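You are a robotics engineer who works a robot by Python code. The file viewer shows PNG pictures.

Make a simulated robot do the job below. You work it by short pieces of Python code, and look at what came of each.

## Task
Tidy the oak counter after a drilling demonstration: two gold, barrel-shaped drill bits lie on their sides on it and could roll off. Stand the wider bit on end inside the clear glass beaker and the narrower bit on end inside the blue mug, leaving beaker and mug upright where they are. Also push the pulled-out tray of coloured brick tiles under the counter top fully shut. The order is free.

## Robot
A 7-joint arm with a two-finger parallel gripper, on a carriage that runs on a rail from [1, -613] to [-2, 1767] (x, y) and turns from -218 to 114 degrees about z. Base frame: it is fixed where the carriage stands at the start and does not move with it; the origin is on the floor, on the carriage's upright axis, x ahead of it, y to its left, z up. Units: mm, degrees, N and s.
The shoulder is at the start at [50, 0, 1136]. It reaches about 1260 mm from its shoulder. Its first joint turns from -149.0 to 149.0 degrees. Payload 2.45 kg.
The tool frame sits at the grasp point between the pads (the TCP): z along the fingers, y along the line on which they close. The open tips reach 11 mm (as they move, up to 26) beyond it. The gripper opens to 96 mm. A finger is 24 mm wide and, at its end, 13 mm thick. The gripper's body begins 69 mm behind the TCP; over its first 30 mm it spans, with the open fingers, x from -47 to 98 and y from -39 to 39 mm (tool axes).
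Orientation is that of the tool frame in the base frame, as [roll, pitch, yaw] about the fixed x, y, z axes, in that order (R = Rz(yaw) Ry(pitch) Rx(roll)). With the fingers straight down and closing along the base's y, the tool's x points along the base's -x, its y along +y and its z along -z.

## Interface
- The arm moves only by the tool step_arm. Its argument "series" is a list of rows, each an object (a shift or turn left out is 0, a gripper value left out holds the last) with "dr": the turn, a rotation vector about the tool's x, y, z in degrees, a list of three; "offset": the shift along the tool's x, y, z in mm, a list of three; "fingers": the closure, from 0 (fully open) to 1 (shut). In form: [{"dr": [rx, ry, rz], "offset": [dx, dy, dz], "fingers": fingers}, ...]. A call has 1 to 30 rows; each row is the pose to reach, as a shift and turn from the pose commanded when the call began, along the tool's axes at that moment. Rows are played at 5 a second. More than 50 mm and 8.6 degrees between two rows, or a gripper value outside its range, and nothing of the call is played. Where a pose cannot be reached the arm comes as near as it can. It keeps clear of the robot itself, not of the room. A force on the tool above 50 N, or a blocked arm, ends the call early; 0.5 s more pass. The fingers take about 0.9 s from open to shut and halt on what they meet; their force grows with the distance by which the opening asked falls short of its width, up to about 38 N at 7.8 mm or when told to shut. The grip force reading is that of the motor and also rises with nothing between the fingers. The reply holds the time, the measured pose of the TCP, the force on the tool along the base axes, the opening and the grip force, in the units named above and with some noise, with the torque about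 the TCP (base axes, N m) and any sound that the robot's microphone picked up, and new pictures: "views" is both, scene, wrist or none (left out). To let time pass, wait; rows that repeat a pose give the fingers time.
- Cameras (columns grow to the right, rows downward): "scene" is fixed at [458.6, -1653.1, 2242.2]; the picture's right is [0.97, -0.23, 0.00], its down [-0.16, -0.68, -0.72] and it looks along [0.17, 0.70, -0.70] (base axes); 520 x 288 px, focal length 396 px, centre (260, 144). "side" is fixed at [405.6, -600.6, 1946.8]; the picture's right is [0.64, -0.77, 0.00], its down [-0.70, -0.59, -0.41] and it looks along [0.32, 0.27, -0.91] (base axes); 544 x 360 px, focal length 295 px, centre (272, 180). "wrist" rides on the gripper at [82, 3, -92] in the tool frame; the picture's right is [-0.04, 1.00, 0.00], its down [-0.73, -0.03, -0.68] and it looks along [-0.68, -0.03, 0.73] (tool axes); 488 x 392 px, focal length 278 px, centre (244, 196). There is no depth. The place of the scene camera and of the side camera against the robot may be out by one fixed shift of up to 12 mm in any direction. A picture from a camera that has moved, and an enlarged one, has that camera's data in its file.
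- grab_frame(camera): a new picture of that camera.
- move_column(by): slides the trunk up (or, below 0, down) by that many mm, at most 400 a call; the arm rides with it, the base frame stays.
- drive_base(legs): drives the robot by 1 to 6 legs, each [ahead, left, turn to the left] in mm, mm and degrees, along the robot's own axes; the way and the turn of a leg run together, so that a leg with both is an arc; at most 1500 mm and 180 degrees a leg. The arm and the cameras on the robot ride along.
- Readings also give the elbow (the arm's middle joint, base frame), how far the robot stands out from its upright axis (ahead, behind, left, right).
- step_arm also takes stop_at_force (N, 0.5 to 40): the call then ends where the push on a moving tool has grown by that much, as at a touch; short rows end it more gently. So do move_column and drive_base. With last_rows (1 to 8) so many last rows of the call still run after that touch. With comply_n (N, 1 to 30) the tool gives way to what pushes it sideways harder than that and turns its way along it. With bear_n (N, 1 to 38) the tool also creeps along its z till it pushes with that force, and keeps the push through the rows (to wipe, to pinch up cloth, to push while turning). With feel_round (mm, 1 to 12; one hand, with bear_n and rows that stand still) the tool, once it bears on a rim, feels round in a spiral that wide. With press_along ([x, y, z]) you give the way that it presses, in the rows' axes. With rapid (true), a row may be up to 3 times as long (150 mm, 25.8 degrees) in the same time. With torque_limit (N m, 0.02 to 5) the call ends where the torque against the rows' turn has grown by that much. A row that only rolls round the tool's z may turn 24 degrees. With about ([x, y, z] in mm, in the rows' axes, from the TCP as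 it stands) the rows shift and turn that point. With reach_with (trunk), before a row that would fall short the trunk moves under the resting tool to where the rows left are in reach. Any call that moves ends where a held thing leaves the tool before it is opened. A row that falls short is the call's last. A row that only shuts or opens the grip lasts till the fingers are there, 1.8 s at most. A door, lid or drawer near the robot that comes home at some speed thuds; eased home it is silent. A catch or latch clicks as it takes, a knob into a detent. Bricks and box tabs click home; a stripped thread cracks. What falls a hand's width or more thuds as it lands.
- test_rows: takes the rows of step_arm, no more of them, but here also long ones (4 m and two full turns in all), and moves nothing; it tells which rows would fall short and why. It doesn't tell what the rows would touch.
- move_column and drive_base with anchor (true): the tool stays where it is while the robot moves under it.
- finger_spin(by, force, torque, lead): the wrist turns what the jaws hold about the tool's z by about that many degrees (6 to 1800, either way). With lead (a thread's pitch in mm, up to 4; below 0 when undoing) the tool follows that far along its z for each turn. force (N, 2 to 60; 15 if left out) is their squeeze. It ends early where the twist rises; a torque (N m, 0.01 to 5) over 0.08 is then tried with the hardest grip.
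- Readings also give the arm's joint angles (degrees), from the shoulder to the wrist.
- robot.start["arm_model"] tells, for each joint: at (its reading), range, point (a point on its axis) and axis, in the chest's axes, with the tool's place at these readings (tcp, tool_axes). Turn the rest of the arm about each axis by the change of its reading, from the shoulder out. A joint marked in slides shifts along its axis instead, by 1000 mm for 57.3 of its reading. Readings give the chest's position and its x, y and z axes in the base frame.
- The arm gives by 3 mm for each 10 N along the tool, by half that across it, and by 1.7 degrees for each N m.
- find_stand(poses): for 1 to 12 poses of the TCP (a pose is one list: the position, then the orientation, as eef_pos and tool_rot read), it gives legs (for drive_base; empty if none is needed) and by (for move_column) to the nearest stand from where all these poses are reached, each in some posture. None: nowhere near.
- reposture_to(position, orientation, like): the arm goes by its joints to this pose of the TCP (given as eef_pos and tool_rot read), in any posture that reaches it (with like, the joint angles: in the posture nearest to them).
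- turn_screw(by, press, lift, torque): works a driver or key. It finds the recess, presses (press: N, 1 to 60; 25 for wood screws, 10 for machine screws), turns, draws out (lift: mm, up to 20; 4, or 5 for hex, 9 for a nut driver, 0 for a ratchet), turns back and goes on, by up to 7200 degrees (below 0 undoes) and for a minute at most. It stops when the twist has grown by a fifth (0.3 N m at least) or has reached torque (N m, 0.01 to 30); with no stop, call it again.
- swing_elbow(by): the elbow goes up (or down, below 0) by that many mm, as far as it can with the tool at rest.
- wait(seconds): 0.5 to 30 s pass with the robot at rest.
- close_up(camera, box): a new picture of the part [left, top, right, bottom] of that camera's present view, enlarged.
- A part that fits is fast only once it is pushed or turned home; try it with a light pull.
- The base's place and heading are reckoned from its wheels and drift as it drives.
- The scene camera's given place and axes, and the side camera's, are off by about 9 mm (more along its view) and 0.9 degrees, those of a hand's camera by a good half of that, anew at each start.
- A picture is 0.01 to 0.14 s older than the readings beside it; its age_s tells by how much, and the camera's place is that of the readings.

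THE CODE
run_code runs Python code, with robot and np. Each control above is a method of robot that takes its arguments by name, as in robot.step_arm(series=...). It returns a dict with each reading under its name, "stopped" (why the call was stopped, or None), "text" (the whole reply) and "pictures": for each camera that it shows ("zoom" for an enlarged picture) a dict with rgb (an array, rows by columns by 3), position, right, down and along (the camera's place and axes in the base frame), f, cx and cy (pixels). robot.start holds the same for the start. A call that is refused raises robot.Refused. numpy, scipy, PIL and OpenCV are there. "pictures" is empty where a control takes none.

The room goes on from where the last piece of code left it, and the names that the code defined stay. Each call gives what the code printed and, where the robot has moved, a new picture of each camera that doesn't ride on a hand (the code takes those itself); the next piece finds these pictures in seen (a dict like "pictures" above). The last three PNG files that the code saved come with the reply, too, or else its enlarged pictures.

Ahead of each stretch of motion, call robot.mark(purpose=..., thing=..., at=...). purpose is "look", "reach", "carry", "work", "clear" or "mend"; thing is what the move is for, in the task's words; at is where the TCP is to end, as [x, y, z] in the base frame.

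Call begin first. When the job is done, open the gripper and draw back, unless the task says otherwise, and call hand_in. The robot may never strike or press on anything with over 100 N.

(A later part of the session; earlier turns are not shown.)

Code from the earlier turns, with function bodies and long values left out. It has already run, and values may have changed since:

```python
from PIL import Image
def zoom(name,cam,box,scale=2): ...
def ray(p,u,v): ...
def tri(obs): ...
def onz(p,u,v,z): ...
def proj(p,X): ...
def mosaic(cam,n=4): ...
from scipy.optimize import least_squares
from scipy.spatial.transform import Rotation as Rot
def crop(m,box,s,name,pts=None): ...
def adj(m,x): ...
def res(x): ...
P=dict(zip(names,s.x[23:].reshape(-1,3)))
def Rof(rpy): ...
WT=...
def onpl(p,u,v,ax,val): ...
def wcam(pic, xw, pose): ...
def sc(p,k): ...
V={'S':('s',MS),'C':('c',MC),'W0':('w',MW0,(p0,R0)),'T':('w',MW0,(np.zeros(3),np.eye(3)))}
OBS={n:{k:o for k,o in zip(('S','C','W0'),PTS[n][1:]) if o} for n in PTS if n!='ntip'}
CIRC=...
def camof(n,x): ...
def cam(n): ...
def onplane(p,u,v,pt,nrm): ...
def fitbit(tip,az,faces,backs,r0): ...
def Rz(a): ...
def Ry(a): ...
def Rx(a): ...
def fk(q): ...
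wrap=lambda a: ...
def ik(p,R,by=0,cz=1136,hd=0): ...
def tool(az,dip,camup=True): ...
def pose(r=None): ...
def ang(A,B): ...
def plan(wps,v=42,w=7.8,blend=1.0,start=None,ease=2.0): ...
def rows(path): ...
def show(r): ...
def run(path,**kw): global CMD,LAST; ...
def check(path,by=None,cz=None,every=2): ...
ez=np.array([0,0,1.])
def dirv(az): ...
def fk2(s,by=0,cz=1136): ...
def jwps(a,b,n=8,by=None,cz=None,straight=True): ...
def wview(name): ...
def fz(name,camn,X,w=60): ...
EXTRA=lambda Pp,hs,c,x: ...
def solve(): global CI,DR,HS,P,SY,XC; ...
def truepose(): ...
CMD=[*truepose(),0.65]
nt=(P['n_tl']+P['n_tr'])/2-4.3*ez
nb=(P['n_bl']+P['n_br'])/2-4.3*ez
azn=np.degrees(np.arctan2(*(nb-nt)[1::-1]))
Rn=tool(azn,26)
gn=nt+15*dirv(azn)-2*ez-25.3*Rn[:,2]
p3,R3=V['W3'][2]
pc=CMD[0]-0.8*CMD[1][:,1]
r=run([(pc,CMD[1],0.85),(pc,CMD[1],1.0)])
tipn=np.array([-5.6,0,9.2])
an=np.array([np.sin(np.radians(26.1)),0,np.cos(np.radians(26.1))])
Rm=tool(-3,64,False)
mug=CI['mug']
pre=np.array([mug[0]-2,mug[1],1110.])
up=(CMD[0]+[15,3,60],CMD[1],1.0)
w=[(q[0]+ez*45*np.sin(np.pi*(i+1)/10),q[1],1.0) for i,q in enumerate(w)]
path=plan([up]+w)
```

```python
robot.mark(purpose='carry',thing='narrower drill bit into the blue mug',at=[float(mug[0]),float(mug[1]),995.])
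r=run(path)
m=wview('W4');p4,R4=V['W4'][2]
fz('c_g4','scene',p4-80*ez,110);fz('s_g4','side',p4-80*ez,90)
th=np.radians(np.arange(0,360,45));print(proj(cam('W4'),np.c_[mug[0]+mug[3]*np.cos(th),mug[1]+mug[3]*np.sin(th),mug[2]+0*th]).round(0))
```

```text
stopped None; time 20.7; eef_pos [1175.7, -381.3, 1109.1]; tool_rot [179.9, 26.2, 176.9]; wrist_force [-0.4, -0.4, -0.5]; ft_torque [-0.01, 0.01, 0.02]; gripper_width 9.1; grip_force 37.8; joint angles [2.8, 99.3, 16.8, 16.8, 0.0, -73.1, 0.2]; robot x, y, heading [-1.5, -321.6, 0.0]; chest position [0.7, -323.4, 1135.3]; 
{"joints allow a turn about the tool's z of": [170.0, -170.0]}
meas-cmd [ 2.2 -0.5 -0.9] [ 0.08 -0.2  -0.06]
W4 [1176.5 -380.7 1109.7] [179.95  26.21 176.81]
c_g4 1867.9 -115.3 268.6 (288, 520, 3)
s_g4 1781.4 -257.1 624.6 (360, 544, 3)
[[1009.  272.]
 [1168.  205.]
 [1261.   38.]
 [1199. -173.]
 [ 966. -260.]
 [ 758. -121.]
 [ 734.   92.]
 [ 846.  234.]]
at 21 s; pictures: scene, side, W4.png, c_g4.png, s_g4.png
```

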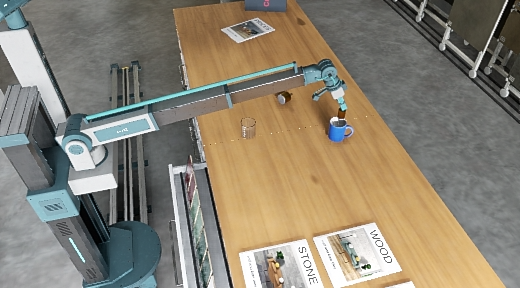

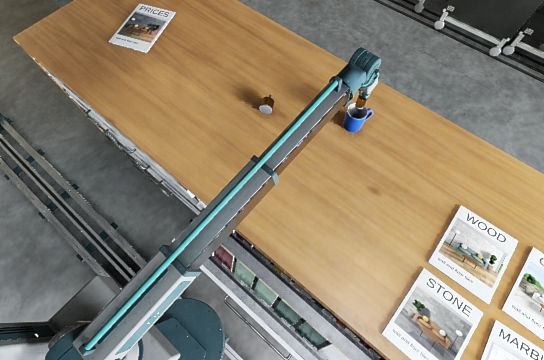

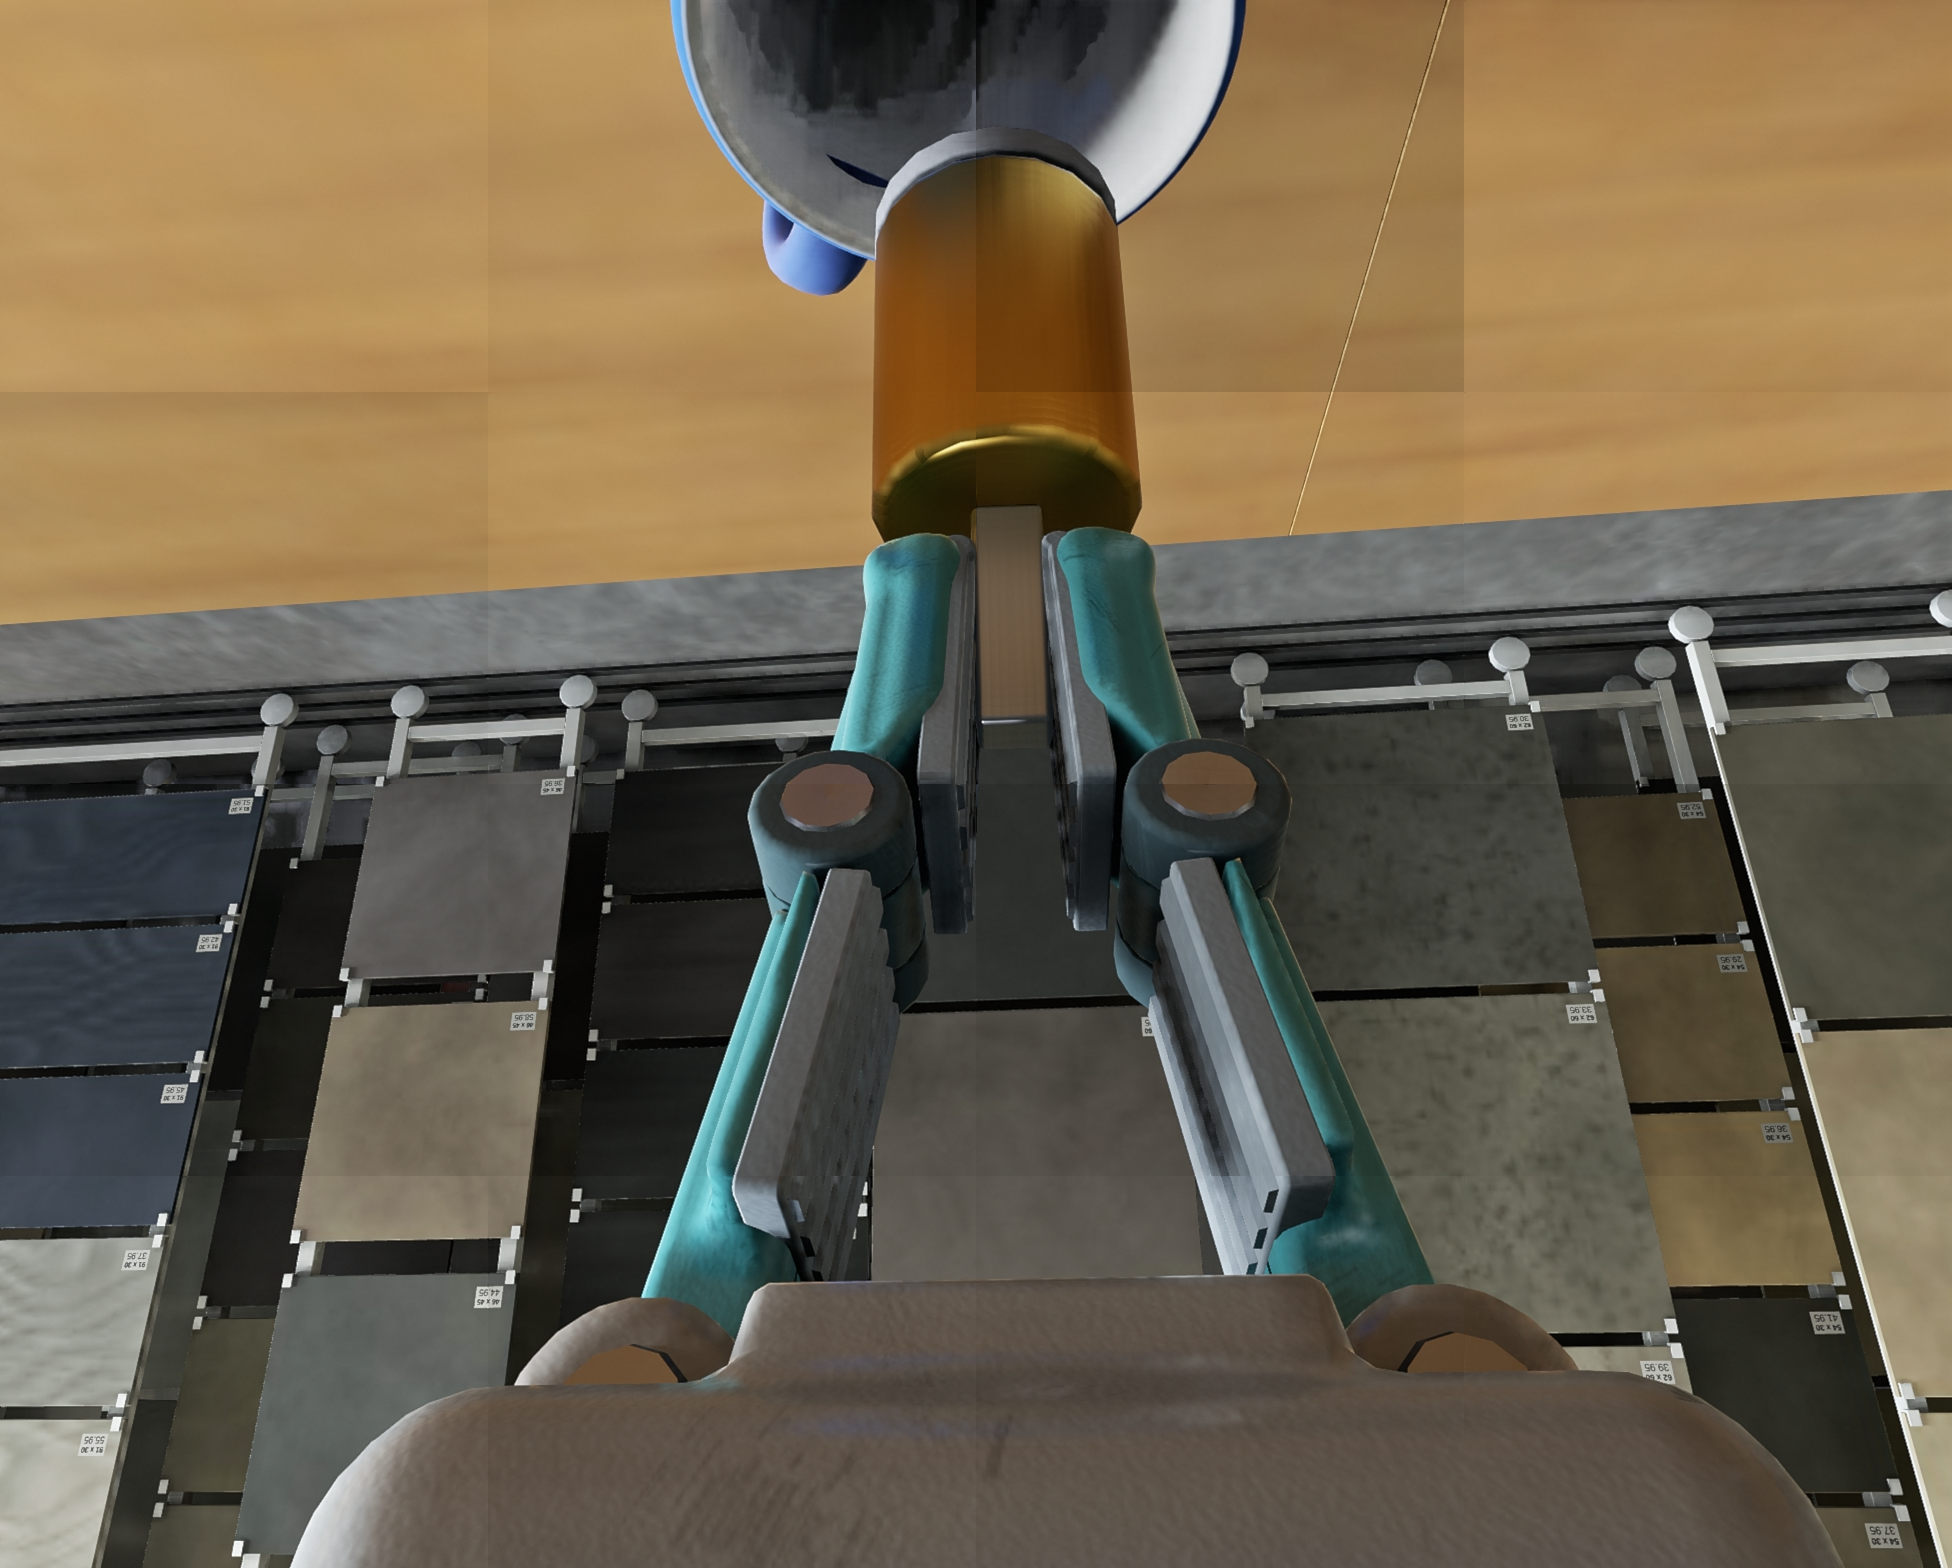

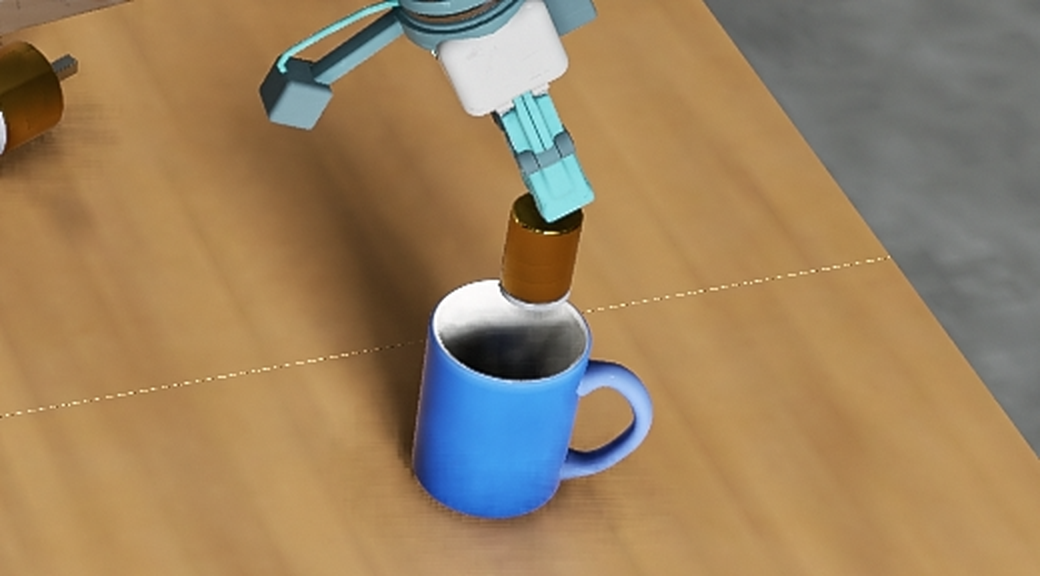

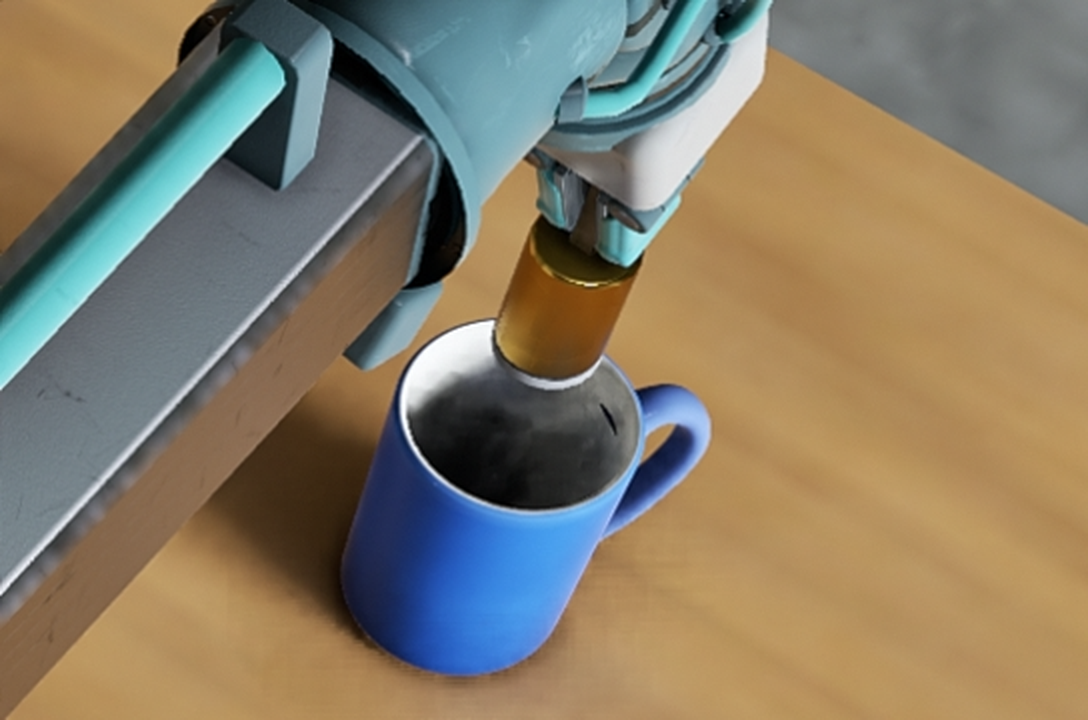

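```python
CIRC['mug']['W4']=[(681,5),(702,100),(772,203),(868,254),(1125,216),(1198,133),(1238,5)]
OBS['seamb']['W4']=(1290,536)
def circ(p,l,z):
    q=np.array([onz(p,*o,z)[:2] for o in l]);s=least_squares(lambda x:np.linalg.norm(q-x[:2],axis=1)-x[2],[*q.mean(0),35]);return s.x.round(1),s.fun.round(1)
for z in(1000,1003,1006):print(z,circ(cam('W4'),CIRC['mug']['W4'],z))
solve()
mug=CI['mug'];print('tcp-mug',p4-mug[:3],'bit bottom-mug',p4+R4@(tipn+79*an)-mug[:3])
print('bit shoulder tri',tri([(cam('c_g4'),547,211),(cam('s_g4'),585,246)]),p4+R4@(tipn+30*an))
crop(V['W4'][1],(640,0,1280,320),2,'tmp',CIRC['mug']['W4'])
```

```text
1000 (array([1175.9, -385.5,   39.5]), array([-0.2, -0.1,  0.5, -0.3,  0. , -0.2,  0.2]))
1003 (array([1173.8, -385.3,   38.8]), array([-0.2, -0.1,  0.5, -0.3,  0. , -0.2,  0.2]))
1006 (array([1171.6, -385.1,   38. ]), array([-0.1, -0.1,  0.5, -0.3,  0. , -0.2,  0.2]))
  big seamf S [0.8 1.9]
cost 39.9
[[ 10.56   7.56  -8.64   0.4    0.31  -0.28]
 [ 11.92   7.63 -21.04   0.17   0.16  -1.  ]
 [ -1.37  -4.4   -1.61   0.02   0.02   0.26]]
{'t': 908.4, 'st': 913.8, 'wo': 913.9, 'pr': 913.0, 'gl': 912.1}
{'beaker': array([ 767.4, -260.3,  988.8,   34.6]), 'mug': array([1171.4, -384.9, 1006.2,   37.9])} {}
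seamf [ 542.2 -280.4  908.3]
seamb [1449.5 -281.4  908.4]
n_tl [ 665.  -455.   929.7]
n_tr [ 670.5 -461.6  930.4]
n_bl [ 686.8 -435.7  929.3]
n_br [ 692.1 -442.1  930.3]
w_tl [1058.9  -32.2  940.6]
w_tr [1062.3  -39.8  940.9]
tr_c0 [346.1 -22.9 558.8]
tr_c1 [360.8 -21.2 556.2]
tcp-mug [  5.14210891   4.1144623  103.49549626] bit bottom-mug [14.367798    3.66464239 18.71460791]
bit shoulder tri (array([1181.9, -380.5, 1075. ]), [0.5, 0.5]) [1185.65380772 -381.22248047 1073.90314867]
at 21 s; pictures: tmp.png
```

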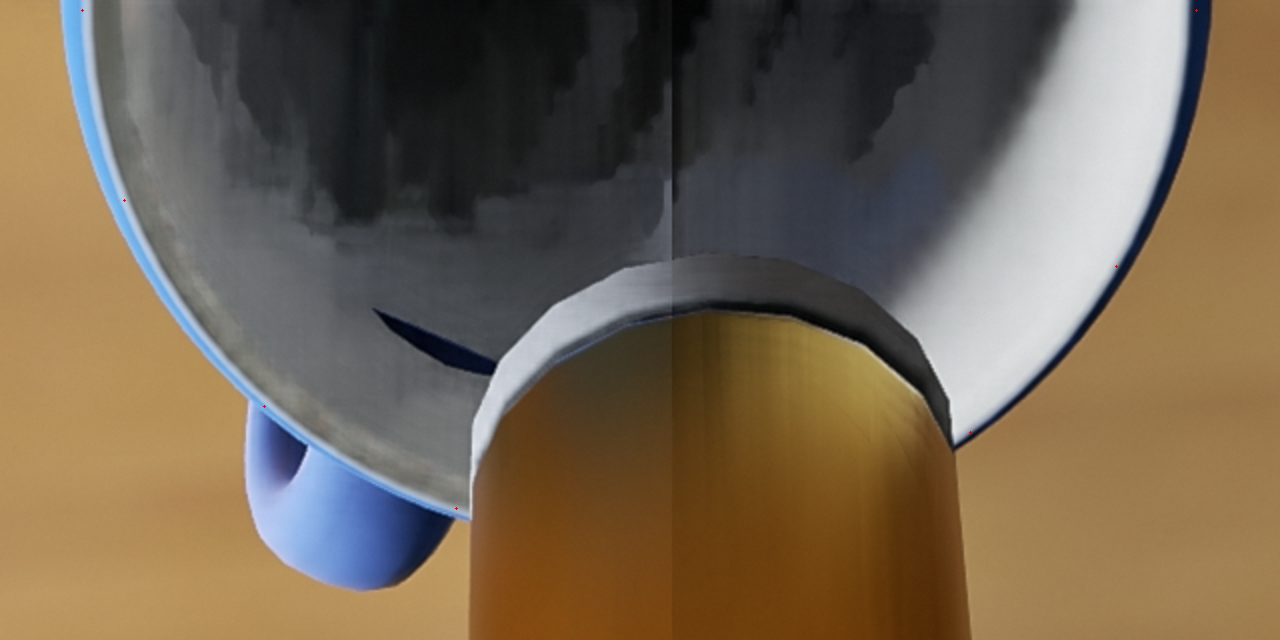

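```python
q=CMD[0]+[-3.5,-4.2,0]
r=run(plan([(q-14*ez,Rm,1.0),(q-85*ez,Rm,1.0)],v=18,blend=0.4))
m=wview('W5');p5,R5=V['W5'][2]
Image.fromarray(m['rgb']).crop((400,0,1600,1000)).save('W5.png')
fz('c_g5','scene',p5-20*ez,80)
print(proj(cam('W5'),np.c_[mug[0]+mug[3]*np.cos(th),mug[1]+mug[3]*np.sin(th),mug[2]+0*th]).round(0)-[400,0])
```

```text
stopped None; time 22.6; eef_pos [1172.7, -384.9, 1024.6]; tool_rot [179.9, 26.2, 176.9]; wrist_force [-1.2, 0.6, -0.1]; ft_torque [0.0, 0.01, -0.02]; gripper_width 9.1; grip_force 38.0; joint angles [3.1, 94.6, 16.4, 16.4, 0.2, -68.4, -0.1]; robot x, y, heading [-1.5, -321.6, 0.0]; chest position [0.6, -323.4, 1135.3]; 
{"joints allow a turn about the tool's z of": [170.0, -170.0]}
meas-cmd [ 2.7  0.1 -0.4] [ 0.08 -0.2  -0.06]
W5 [1171.5 -384.4 1023.9] [179.88  26.23 176.76]
c_g5 2571.6 -249.6 285.4 (288, 520, 3)
[[624. 737.]
 [815. 694.]
 [939. 586.]
 [876. 443.]
 [577. 384.]
 [310. 486.]
 [290. 629.]
 [430. 716.]]
at 23 s; pictures: scene, side, W5.png, c_g5.png
```

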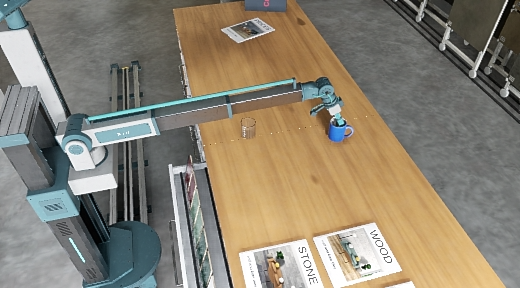

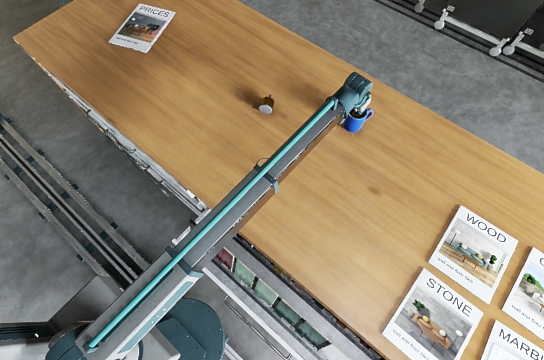

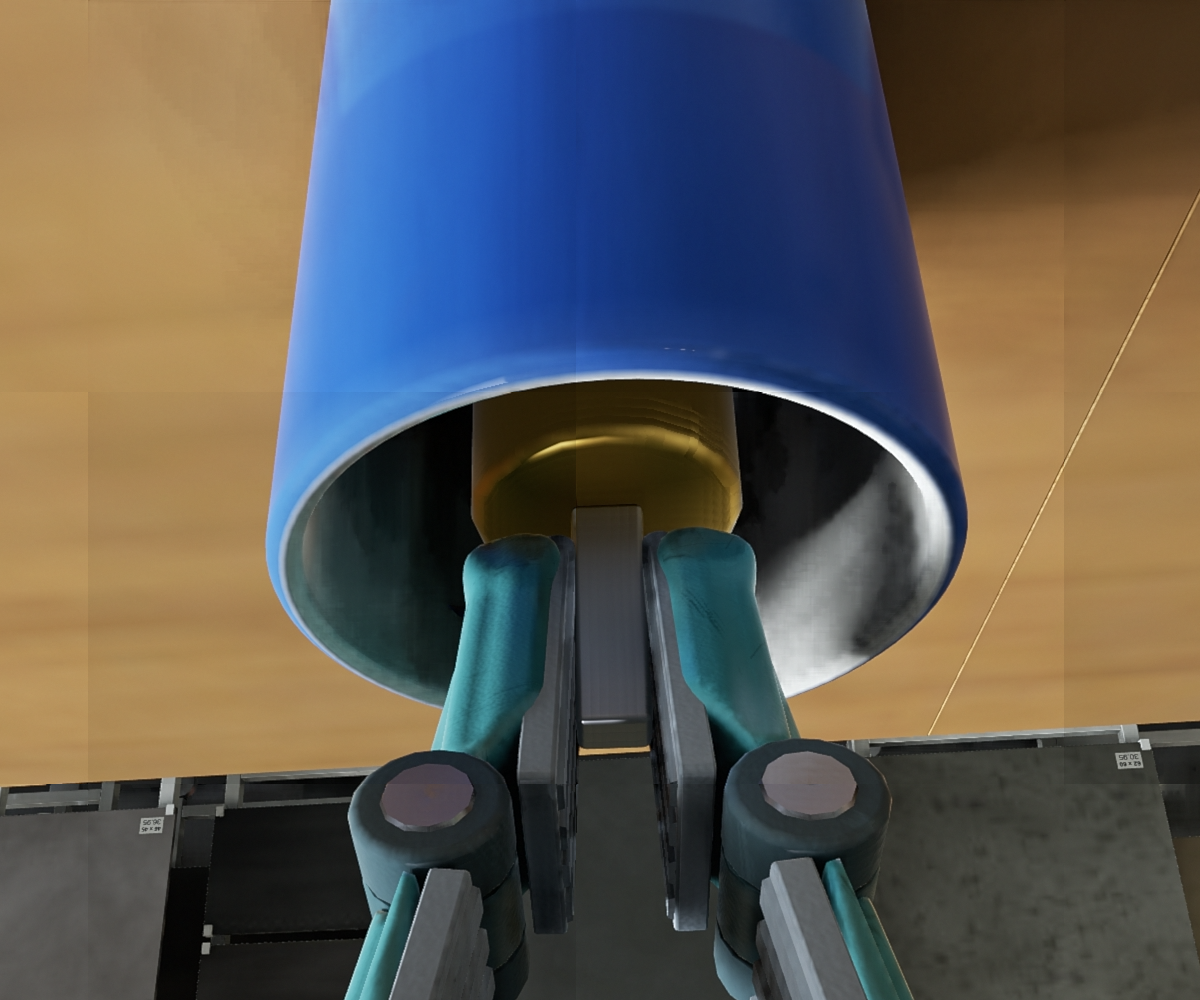

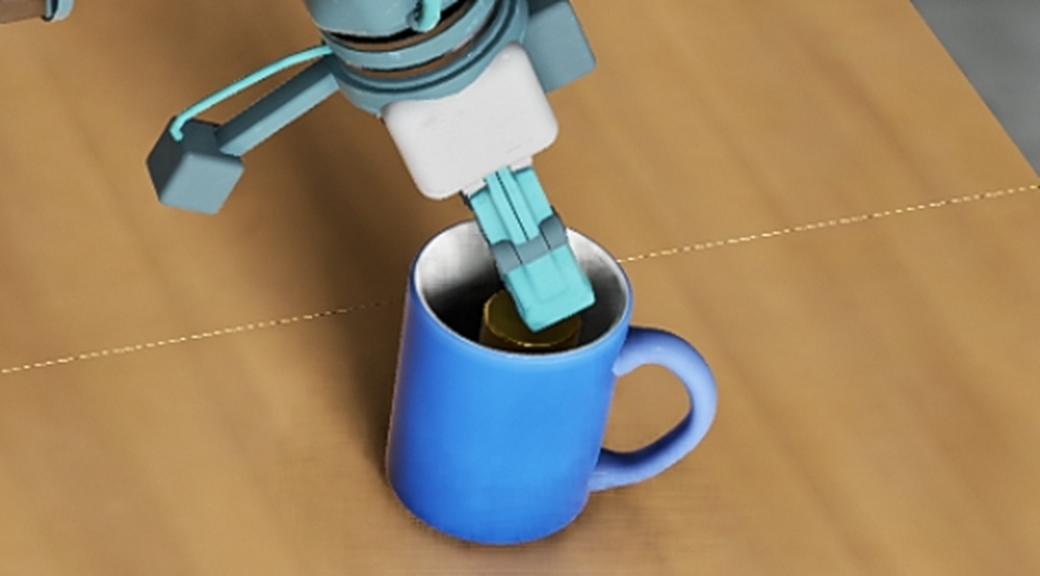

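```python
CIRC['mug']['W5']=[(u+400,v) for u,v in[(600,371),(400,419),(280,560),(340,663),(430,705),(800,693),(900,638),(954,530),(850,411),(740,378)]]
for z in(1003,1005,1007):print(z,circ(cam('W5'),CIRC['mug']['W5'],z))
q=CMD[0].copy();dz=[4,9,14,18,21,23,24.5,26,27.5,29,30.5,32,33.5]
r=run([(q-d*ez,Rm,1.0) for d in dz],stop_at_force=3)
g=robot.close_up(camera='wrist',box=[90,40,410,297])
fz('c_g6','scene',CMD[0],80)
Image.fromarray(g['pictures']['zoom']['rgb']).resize((976,784)).save('tmp.png')
```

```text
1003 (array([1174.7, -384.1,   39. ]), array([-0.1,  0. ,  0. ,  0.2, -0.2, -0.2,  0.2,  0.1, -0. , -0.1]))
1005 (array([1171.3, -383.9,   37.9]), array([-0.1,  0. ,  0. ,  0.2, -0.2, -0.2,  0.2,  0.1, -0. , -0.1]))
1007 (array([1167.9, -383.8,   36.7]), array([-0.1,  0. ,  0. ,  0.2, -0.2, -0.2,  0.2,  0.1, -0. , -0.1]))
time: 25.2
eef_pos: [1171.7, -385.9, 998.9]
tool_rot: [179.9, 26.2, 176.9]
wrist_force: [0.6, 0.0, 0.2]
ft_torque: [0.0, 0.0, 0.0]
gripper_width: 9.1
grip_force: 37.9
joint angles: [3.1, 93.2, 16.3, 16.3, 0.2, -67.0, -0.1]
elbow: [975.5, -373.6, 1188.4]
joints allow a turn about the tool's z of: [170.0, -170.0]
trunk travel left (down, up): [-641.0, 69.0]
robot x, y, heading: [-1.5, -321.6, 0.0]
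stands out: [1194.0, 218.0, 2301.0, 500.0]
chest position: [0.5, -323.4, 1135.3]
chest axes: [[1.0, -0.0025, 0.0], [0.0025, 1.0, 0.0], [0.0, 0.0, 1.0]]
stopped in row 11: the force on the tool changed by as much as was asked; the commanded pose now lies on the row's line, as far along as the tool got
stopped stopped in row 11: the force on the tool changed by as much as was asked; the commanded pose now lies on the row's line, as far along as the tool got; time 25.2; eef_pos [1171.7, -385.9, 998.9]; tool_rot [179.9, 26.2, 176.9]; wrist_force [0.6, 0.0, 0.2]; ft_torque [0.0, 0.0, 0.0]; gripper_width 9.1; grip_force 37.9; joint angles [3.1, 93.2, 16.3, 16.3, 0.2, -67.0, -0.1]; robot x, y, heading [-1.5, -321.6, 0.0]; chest position [0.5, -323.4, 1135.3]; 
{"joints allow a turn about the tool's z of": [170.0, -170.0], 'stopped in row 11': "the force on the tool changed by as much as was asked; the commanded pose now lies on the row's line, as far along as the tool got"}
meas-cmd [0. 0. 0.] [0. 0. 0.]
c_g6 2571.6 -249.6 278.9 (288, 520, 3)
at 25 s; pictures: scene, side, c_g6.png, tmp.png
```

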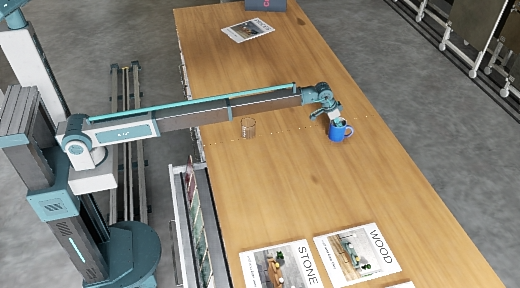

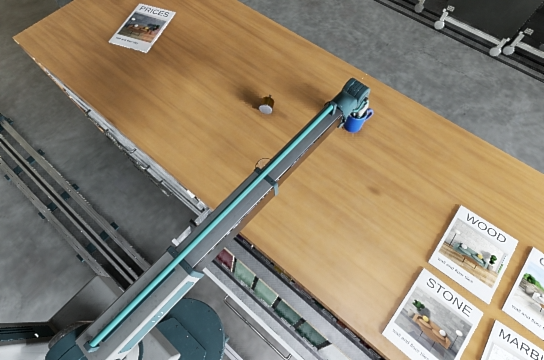

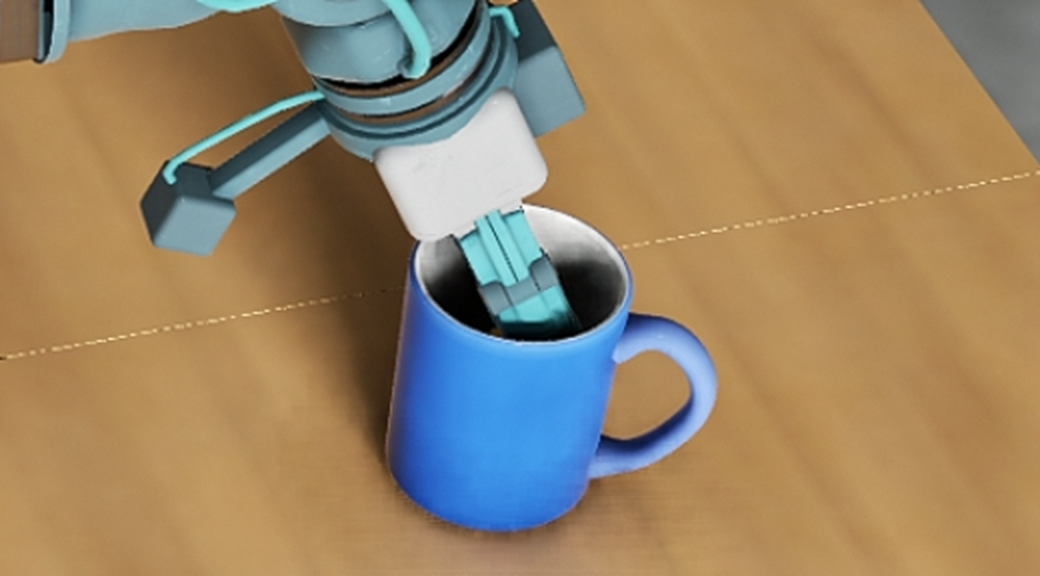

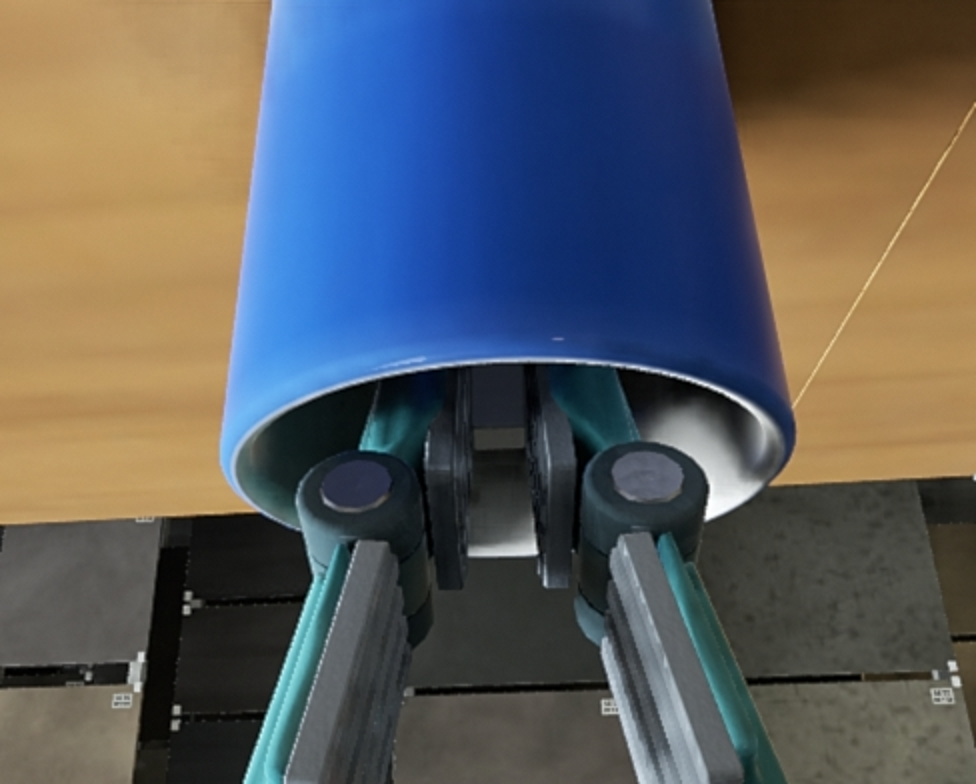

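```python
solve()
wt=(P['w_tl']+P['w_tr'])/2-4.3*ez
xb=fitbit(wt,206,{'s_w6':[(344,462),(460,391),(545,600),(648,530),(590,440),(410,552)],'c_w6':[(347,272),(392,211),(465,439),(515,375),(478,270),(385,385)]},{'s_w6':[(525,181),(660,230),(450,198)],'c_w6':[(625,185),(660,255),(590,148)]},27)
azw=np.degrees(xb[0])-180;sdir=dirv(azw)
Rw=tool(azw,102);gw=wt-13*sdir-15*Rw[:,2];print(gw,ik(gw,Rw,-72,1135)[0])
CMD=[np.array([1170.0,-385.0,999.0]),Rm,1.0]
op=(CMD[0],Rm,0.81)
up=(CMD[0]+[-4,0,65],Rm,0.81)
vw=gw+[-3,0,85]
end=(vw-[0,250,0],Rw,0.65)
w=jwps(up,end,n=10);w=[(q[0]+ez*30*np.sin(np.pi*(i+1)/10),q[1],q[2]) for i,q in enumerate(w)]
path=[op]+plan([(CMD[0]+[0,0,45],Rm,0.81),up]+w,start=op,blend=0.5);check(path,every=1)
print(robot.test_rows(series=rows(path))['text'])
```

```text
cost 47.2
[[ 10.43   6.73  -9.03   0.45   0.3   -0.29]
 [ 12.38   5.73 -20.61   0.2    0.2   -1.02]
 [ -1.92  -4.4   -1.55   0.     0.11   0.28]]
{'t': 907.5, 'st': 912.3, 'wo': 912.0, 'pr': 911.7, 'gl': 909.9}
{'beaker': array([ 767.8, -259.9,  988.1,   34.7]), 'mug': array([1172.7, -384.4, 1004.5,   38.1])} {}
seamf [ 542.3 -279.7  907.4]
seamb [1450.6 -281.2  907.5]
n_tl [ 665.2 -454.7  928.9]
n_tr [ 670.7 -461.4  929.6]
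n_bl [ 687.1 -435.4  928.5]
n_br [ 692.4 -441.9  929.5]
w_tl [1059.9  -31.3  939.6]
w_tr [1063.2  -39.   939.9]
tr_c0 [346.4 -21.8 558. ]
tr_c1 [361.1 -20.1 555.3]
204.9 [78.3 32.4 27.7 -0. ] [ 0.  -0.3  0.  -0.5 -0.7 -1.   0.2 -0.2 -0.2  0.7  0.7  1.   0.6  0.2  0.3 -0.5 -0.1 -0.2 -0. ]
[1052.5971511   -39.34508653  950.12984279] [  -2.83363033   91.48026818 1045.05663138   -4.59876754 -102.58146499  157.32498582]
25 rows
0 [1170. -385.  999.] [ 0.44 -0.02 -0.9 ] [   3.   93. 1028.    0.  -67.   -0.] 0.81
1 [1170. -385. 1009.] [ 0.44 -0.02 -0.9 ] [   3.   94. 1029.    0.  -68.   -0.] 0.81
2 [1169. -385. 1039.] [ 0.44 -0.02 -0.9 ] [   3.   95. 1030.    0.  -70.    0.] 0.81
3 [1164. -383. 1063.] [ 0.42 -0.02 -0.91] [   3.   97. 1031.   -0.  -72.    3.] 0.81
4 [1158. -378. 1068.] [ 0.4  -0.03 -0.92] [   3.   97. 1032.   -0.  -74.   11.] 0.8
5 [1152. -374. 1071.] [ 0.37 -0.03 -0.93] [   2.   98. 1033.   -1.  -76.   18.] 0.79
6 [1146. -369. 1074.] [ 0.34 -0.03 -0.94] [   2.   98. 1034.   -1.  -78.   26.] 0.78
7 [1141. -364. 1076.] [ 0.31 -0.03 -0.95] [   2.   98. 1035.   -1.  -80.   34.] 0.78
8 [1135. -360. 1078.] [ 0.28 -0.03 -0.96] [   2.   98. 1036.   -1.  -82.   42.] 0.77
9 [1129. -355. 1080.] [ 0.25 -0.03 -0.97] [   1.   99. 1038.   -2.  -84.   49.] 0.76
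10 [1124. -350. 1080.] [ 0.22 -0.03 -0.98] [   1.   99. 1039.   -2.  -86.   57.] 0.75
11 [1118. -345. 1081.] [ 0.18 -0.04 -0.98] [   1.   99. 1040.   -2.  -88.   65.] 0.74
12 [1112. -341. 1080.] [ 0.15 -0.04 -0.99] [   0.   99. 1041.   -2.  -90.   72.] 0.74
13 [1106. -336. 1079.] [ 0.12 -0.04 -0.99] [   0.   99. 1042.   -2.  -92.   80.] 0.73
14 [1101. -331. 1077.] [ 0.09 -0.05 -0.99] [  -0.   99. 1043.   -3.  -93.   88.] 0.72
15 [1095. -327. 1074.] [ 0.06 -0.05 -1.  ] [  -0.   99. 1044.   -3.  -95.   95.] 0.71
16 [1089. -322. 1071.] [ 0.03 -0.06 -1.  ] [  -1.   98. 1044.   -3.  -97.  103.] 0.7
17 [1084. -317. 1067.] [-0.   -0.06 -1.  ] [  -1.   98. 1045.   -3.  -98.  111.] 0.7
18 [1078. -313. 1063.] [-0.03 -0.06 -1.  ] [  -1.   98. 1046.   -4. -100.  119.] 0.69
19 [1072. -308. 1058.] [-0.07 -0.07 -1.  ] [  -2.   98. 1046.   -4. -101.  126.] 0.68
20 [1067. -303. 1052.] [-0.1  -0.07 -0.99] [  -2.   97. 1046.   -4. -103.  134.] 0.67
21 [1061. -299. 1047.] [-0.13 -0.08 -0.99] [  -2.   97. 1047.   -4. -104.  142.] 0.67
22 [1055. -294. 1041.] [-0.16 -0.08 -0.98] [  -3.   97. 1047.   -5. -106.  149.] 0.66
23 [1051. -291. 1037.] [-0.18 -0.09 -0.98] [  -3.   96. 1048.   -5. -107.  155.] 0.65
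24 [1050. -289. 1035.] [-0.19 -0.09 -0.98] [  -3.   96. 1048.   -5. -107.  157.] 0.65
every row is in reach
at 25 s; pictures: scene, side
```

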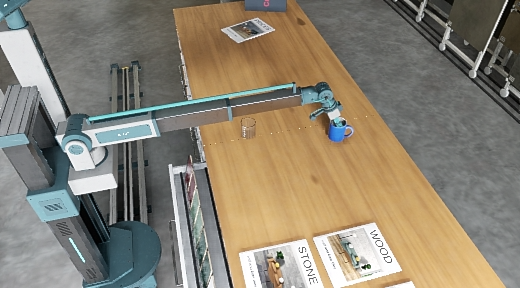

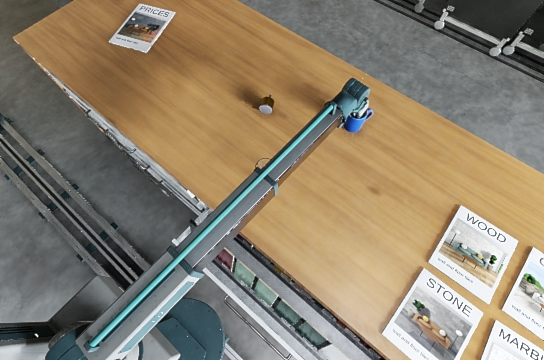

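```python
robot.mark(purpose='clear',thing='narrower drill bit in the blue mug',at=[float(x) for x in path[3][0]])
r=run([op,(op[0]+8*ez,Rm,.81),(op[0]+28*ez,Rm,.81),(op[0]+[-1,0,50],Rm,.81),path[3]])
assert not r['stopped'] and r['gripper_width']>15
robot.mark(purpose='reach',thing='wider drill bit',at=[float(x) for x in gw])
r=run(path[4:])
assert not r['stopped']
fz('s_m7','side',[1172,-384,985],60)
r=robot.drive_base(legs=[[0,250,0]]);LAST=r;CMD=[*truepose(),0.65];show(r)
m=wview('W6');p6,R6=V['W6'][2]
for n in('w_tl','w_tr'):print(n,proj(cam('W6'),P[n]).round(0))
fz('s_m7','side',[1172,-384,985],60)
```

```text
stopped None; time 27.4; eef_pos [1166.5, -384.2, 1063.3]; tool_rot [178.6, 25.4, 173.3]; wrist_force [-0.2, 0.1, -0.6]; ft_torque [-0.03, 0.0, 0.02]; gripper_width 18.0; grip_force 0.0; joint angles [3.0, 96.8, 16.4, 16.4, -0.1, -71.4, 3.3]; robot x, y, heading [-1.5, -321.6, 0.0]; chest position [0.6, -323.4, 1135.3]; 
{"joints allow a turn about the tool's z of": [160.0, -170.0]}
meas-cmd [ 2.8 -1.4  0.3] [-0.12 -0.28  0.1 ]
stopped None; time 32.0; eef_pos [1051.4, -289.7, 1035.2]; tool_rot [-180.0, 11.8, 25.0]; wrist_force [0.6, 0.2, 0.3]; ft_torque [0.0, 0.0, 0.02]; gripper_width 33.3; grip_force 0.0; joint angles [-3.0, 96.1, 16.9, 16.9, -4.6, -107.0, 157.0]; robot x, y, heading [-1.5, -321.6, 0.0]; chest position [0.5, -323.4, 1135.3]; 
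{"joints allow a turn about the tool's z of": [10.0, -330.0]}
meas-cmd [ 1.8 -0.4  0.1] [ 0.08 -0.18  0.06]
s_m7 2674.0 -491.4 777.0 (360, 544, 3)
stopped None; time 34.2; eef_pos [1051.9, -42.9, 1034.7]; tool_rot [179.9, 12.0, 25.0]; wrist_force [-0.7, 0.0, 0.2]; ft_torque [0.03, -0.04, 0.02]; gripper_width 33.3; grip_force 0.1; joint angles [-3.1, 96.1, 16.9, 16.9, -4.9, -107.1, 157.0]; robot x, y, heading [4.5, -78.1, 0.0]; chest position [-1.8, -76.8, 1136.6]; 
{}
meas-cmd [ 1.6 -2.1 -0.8] [0.11 0.09 0.02]
W6 [1050.3  -40.8 1035.5] [179.76  11.97  24.95]
w_tl [963. 194.]
w_tr [1018.  194.]
s_m7 2674.0 -491.4 777.0 (360, 544, 3)
at 34 s; pictures: scene, side, W6.png, s_m7.png
```

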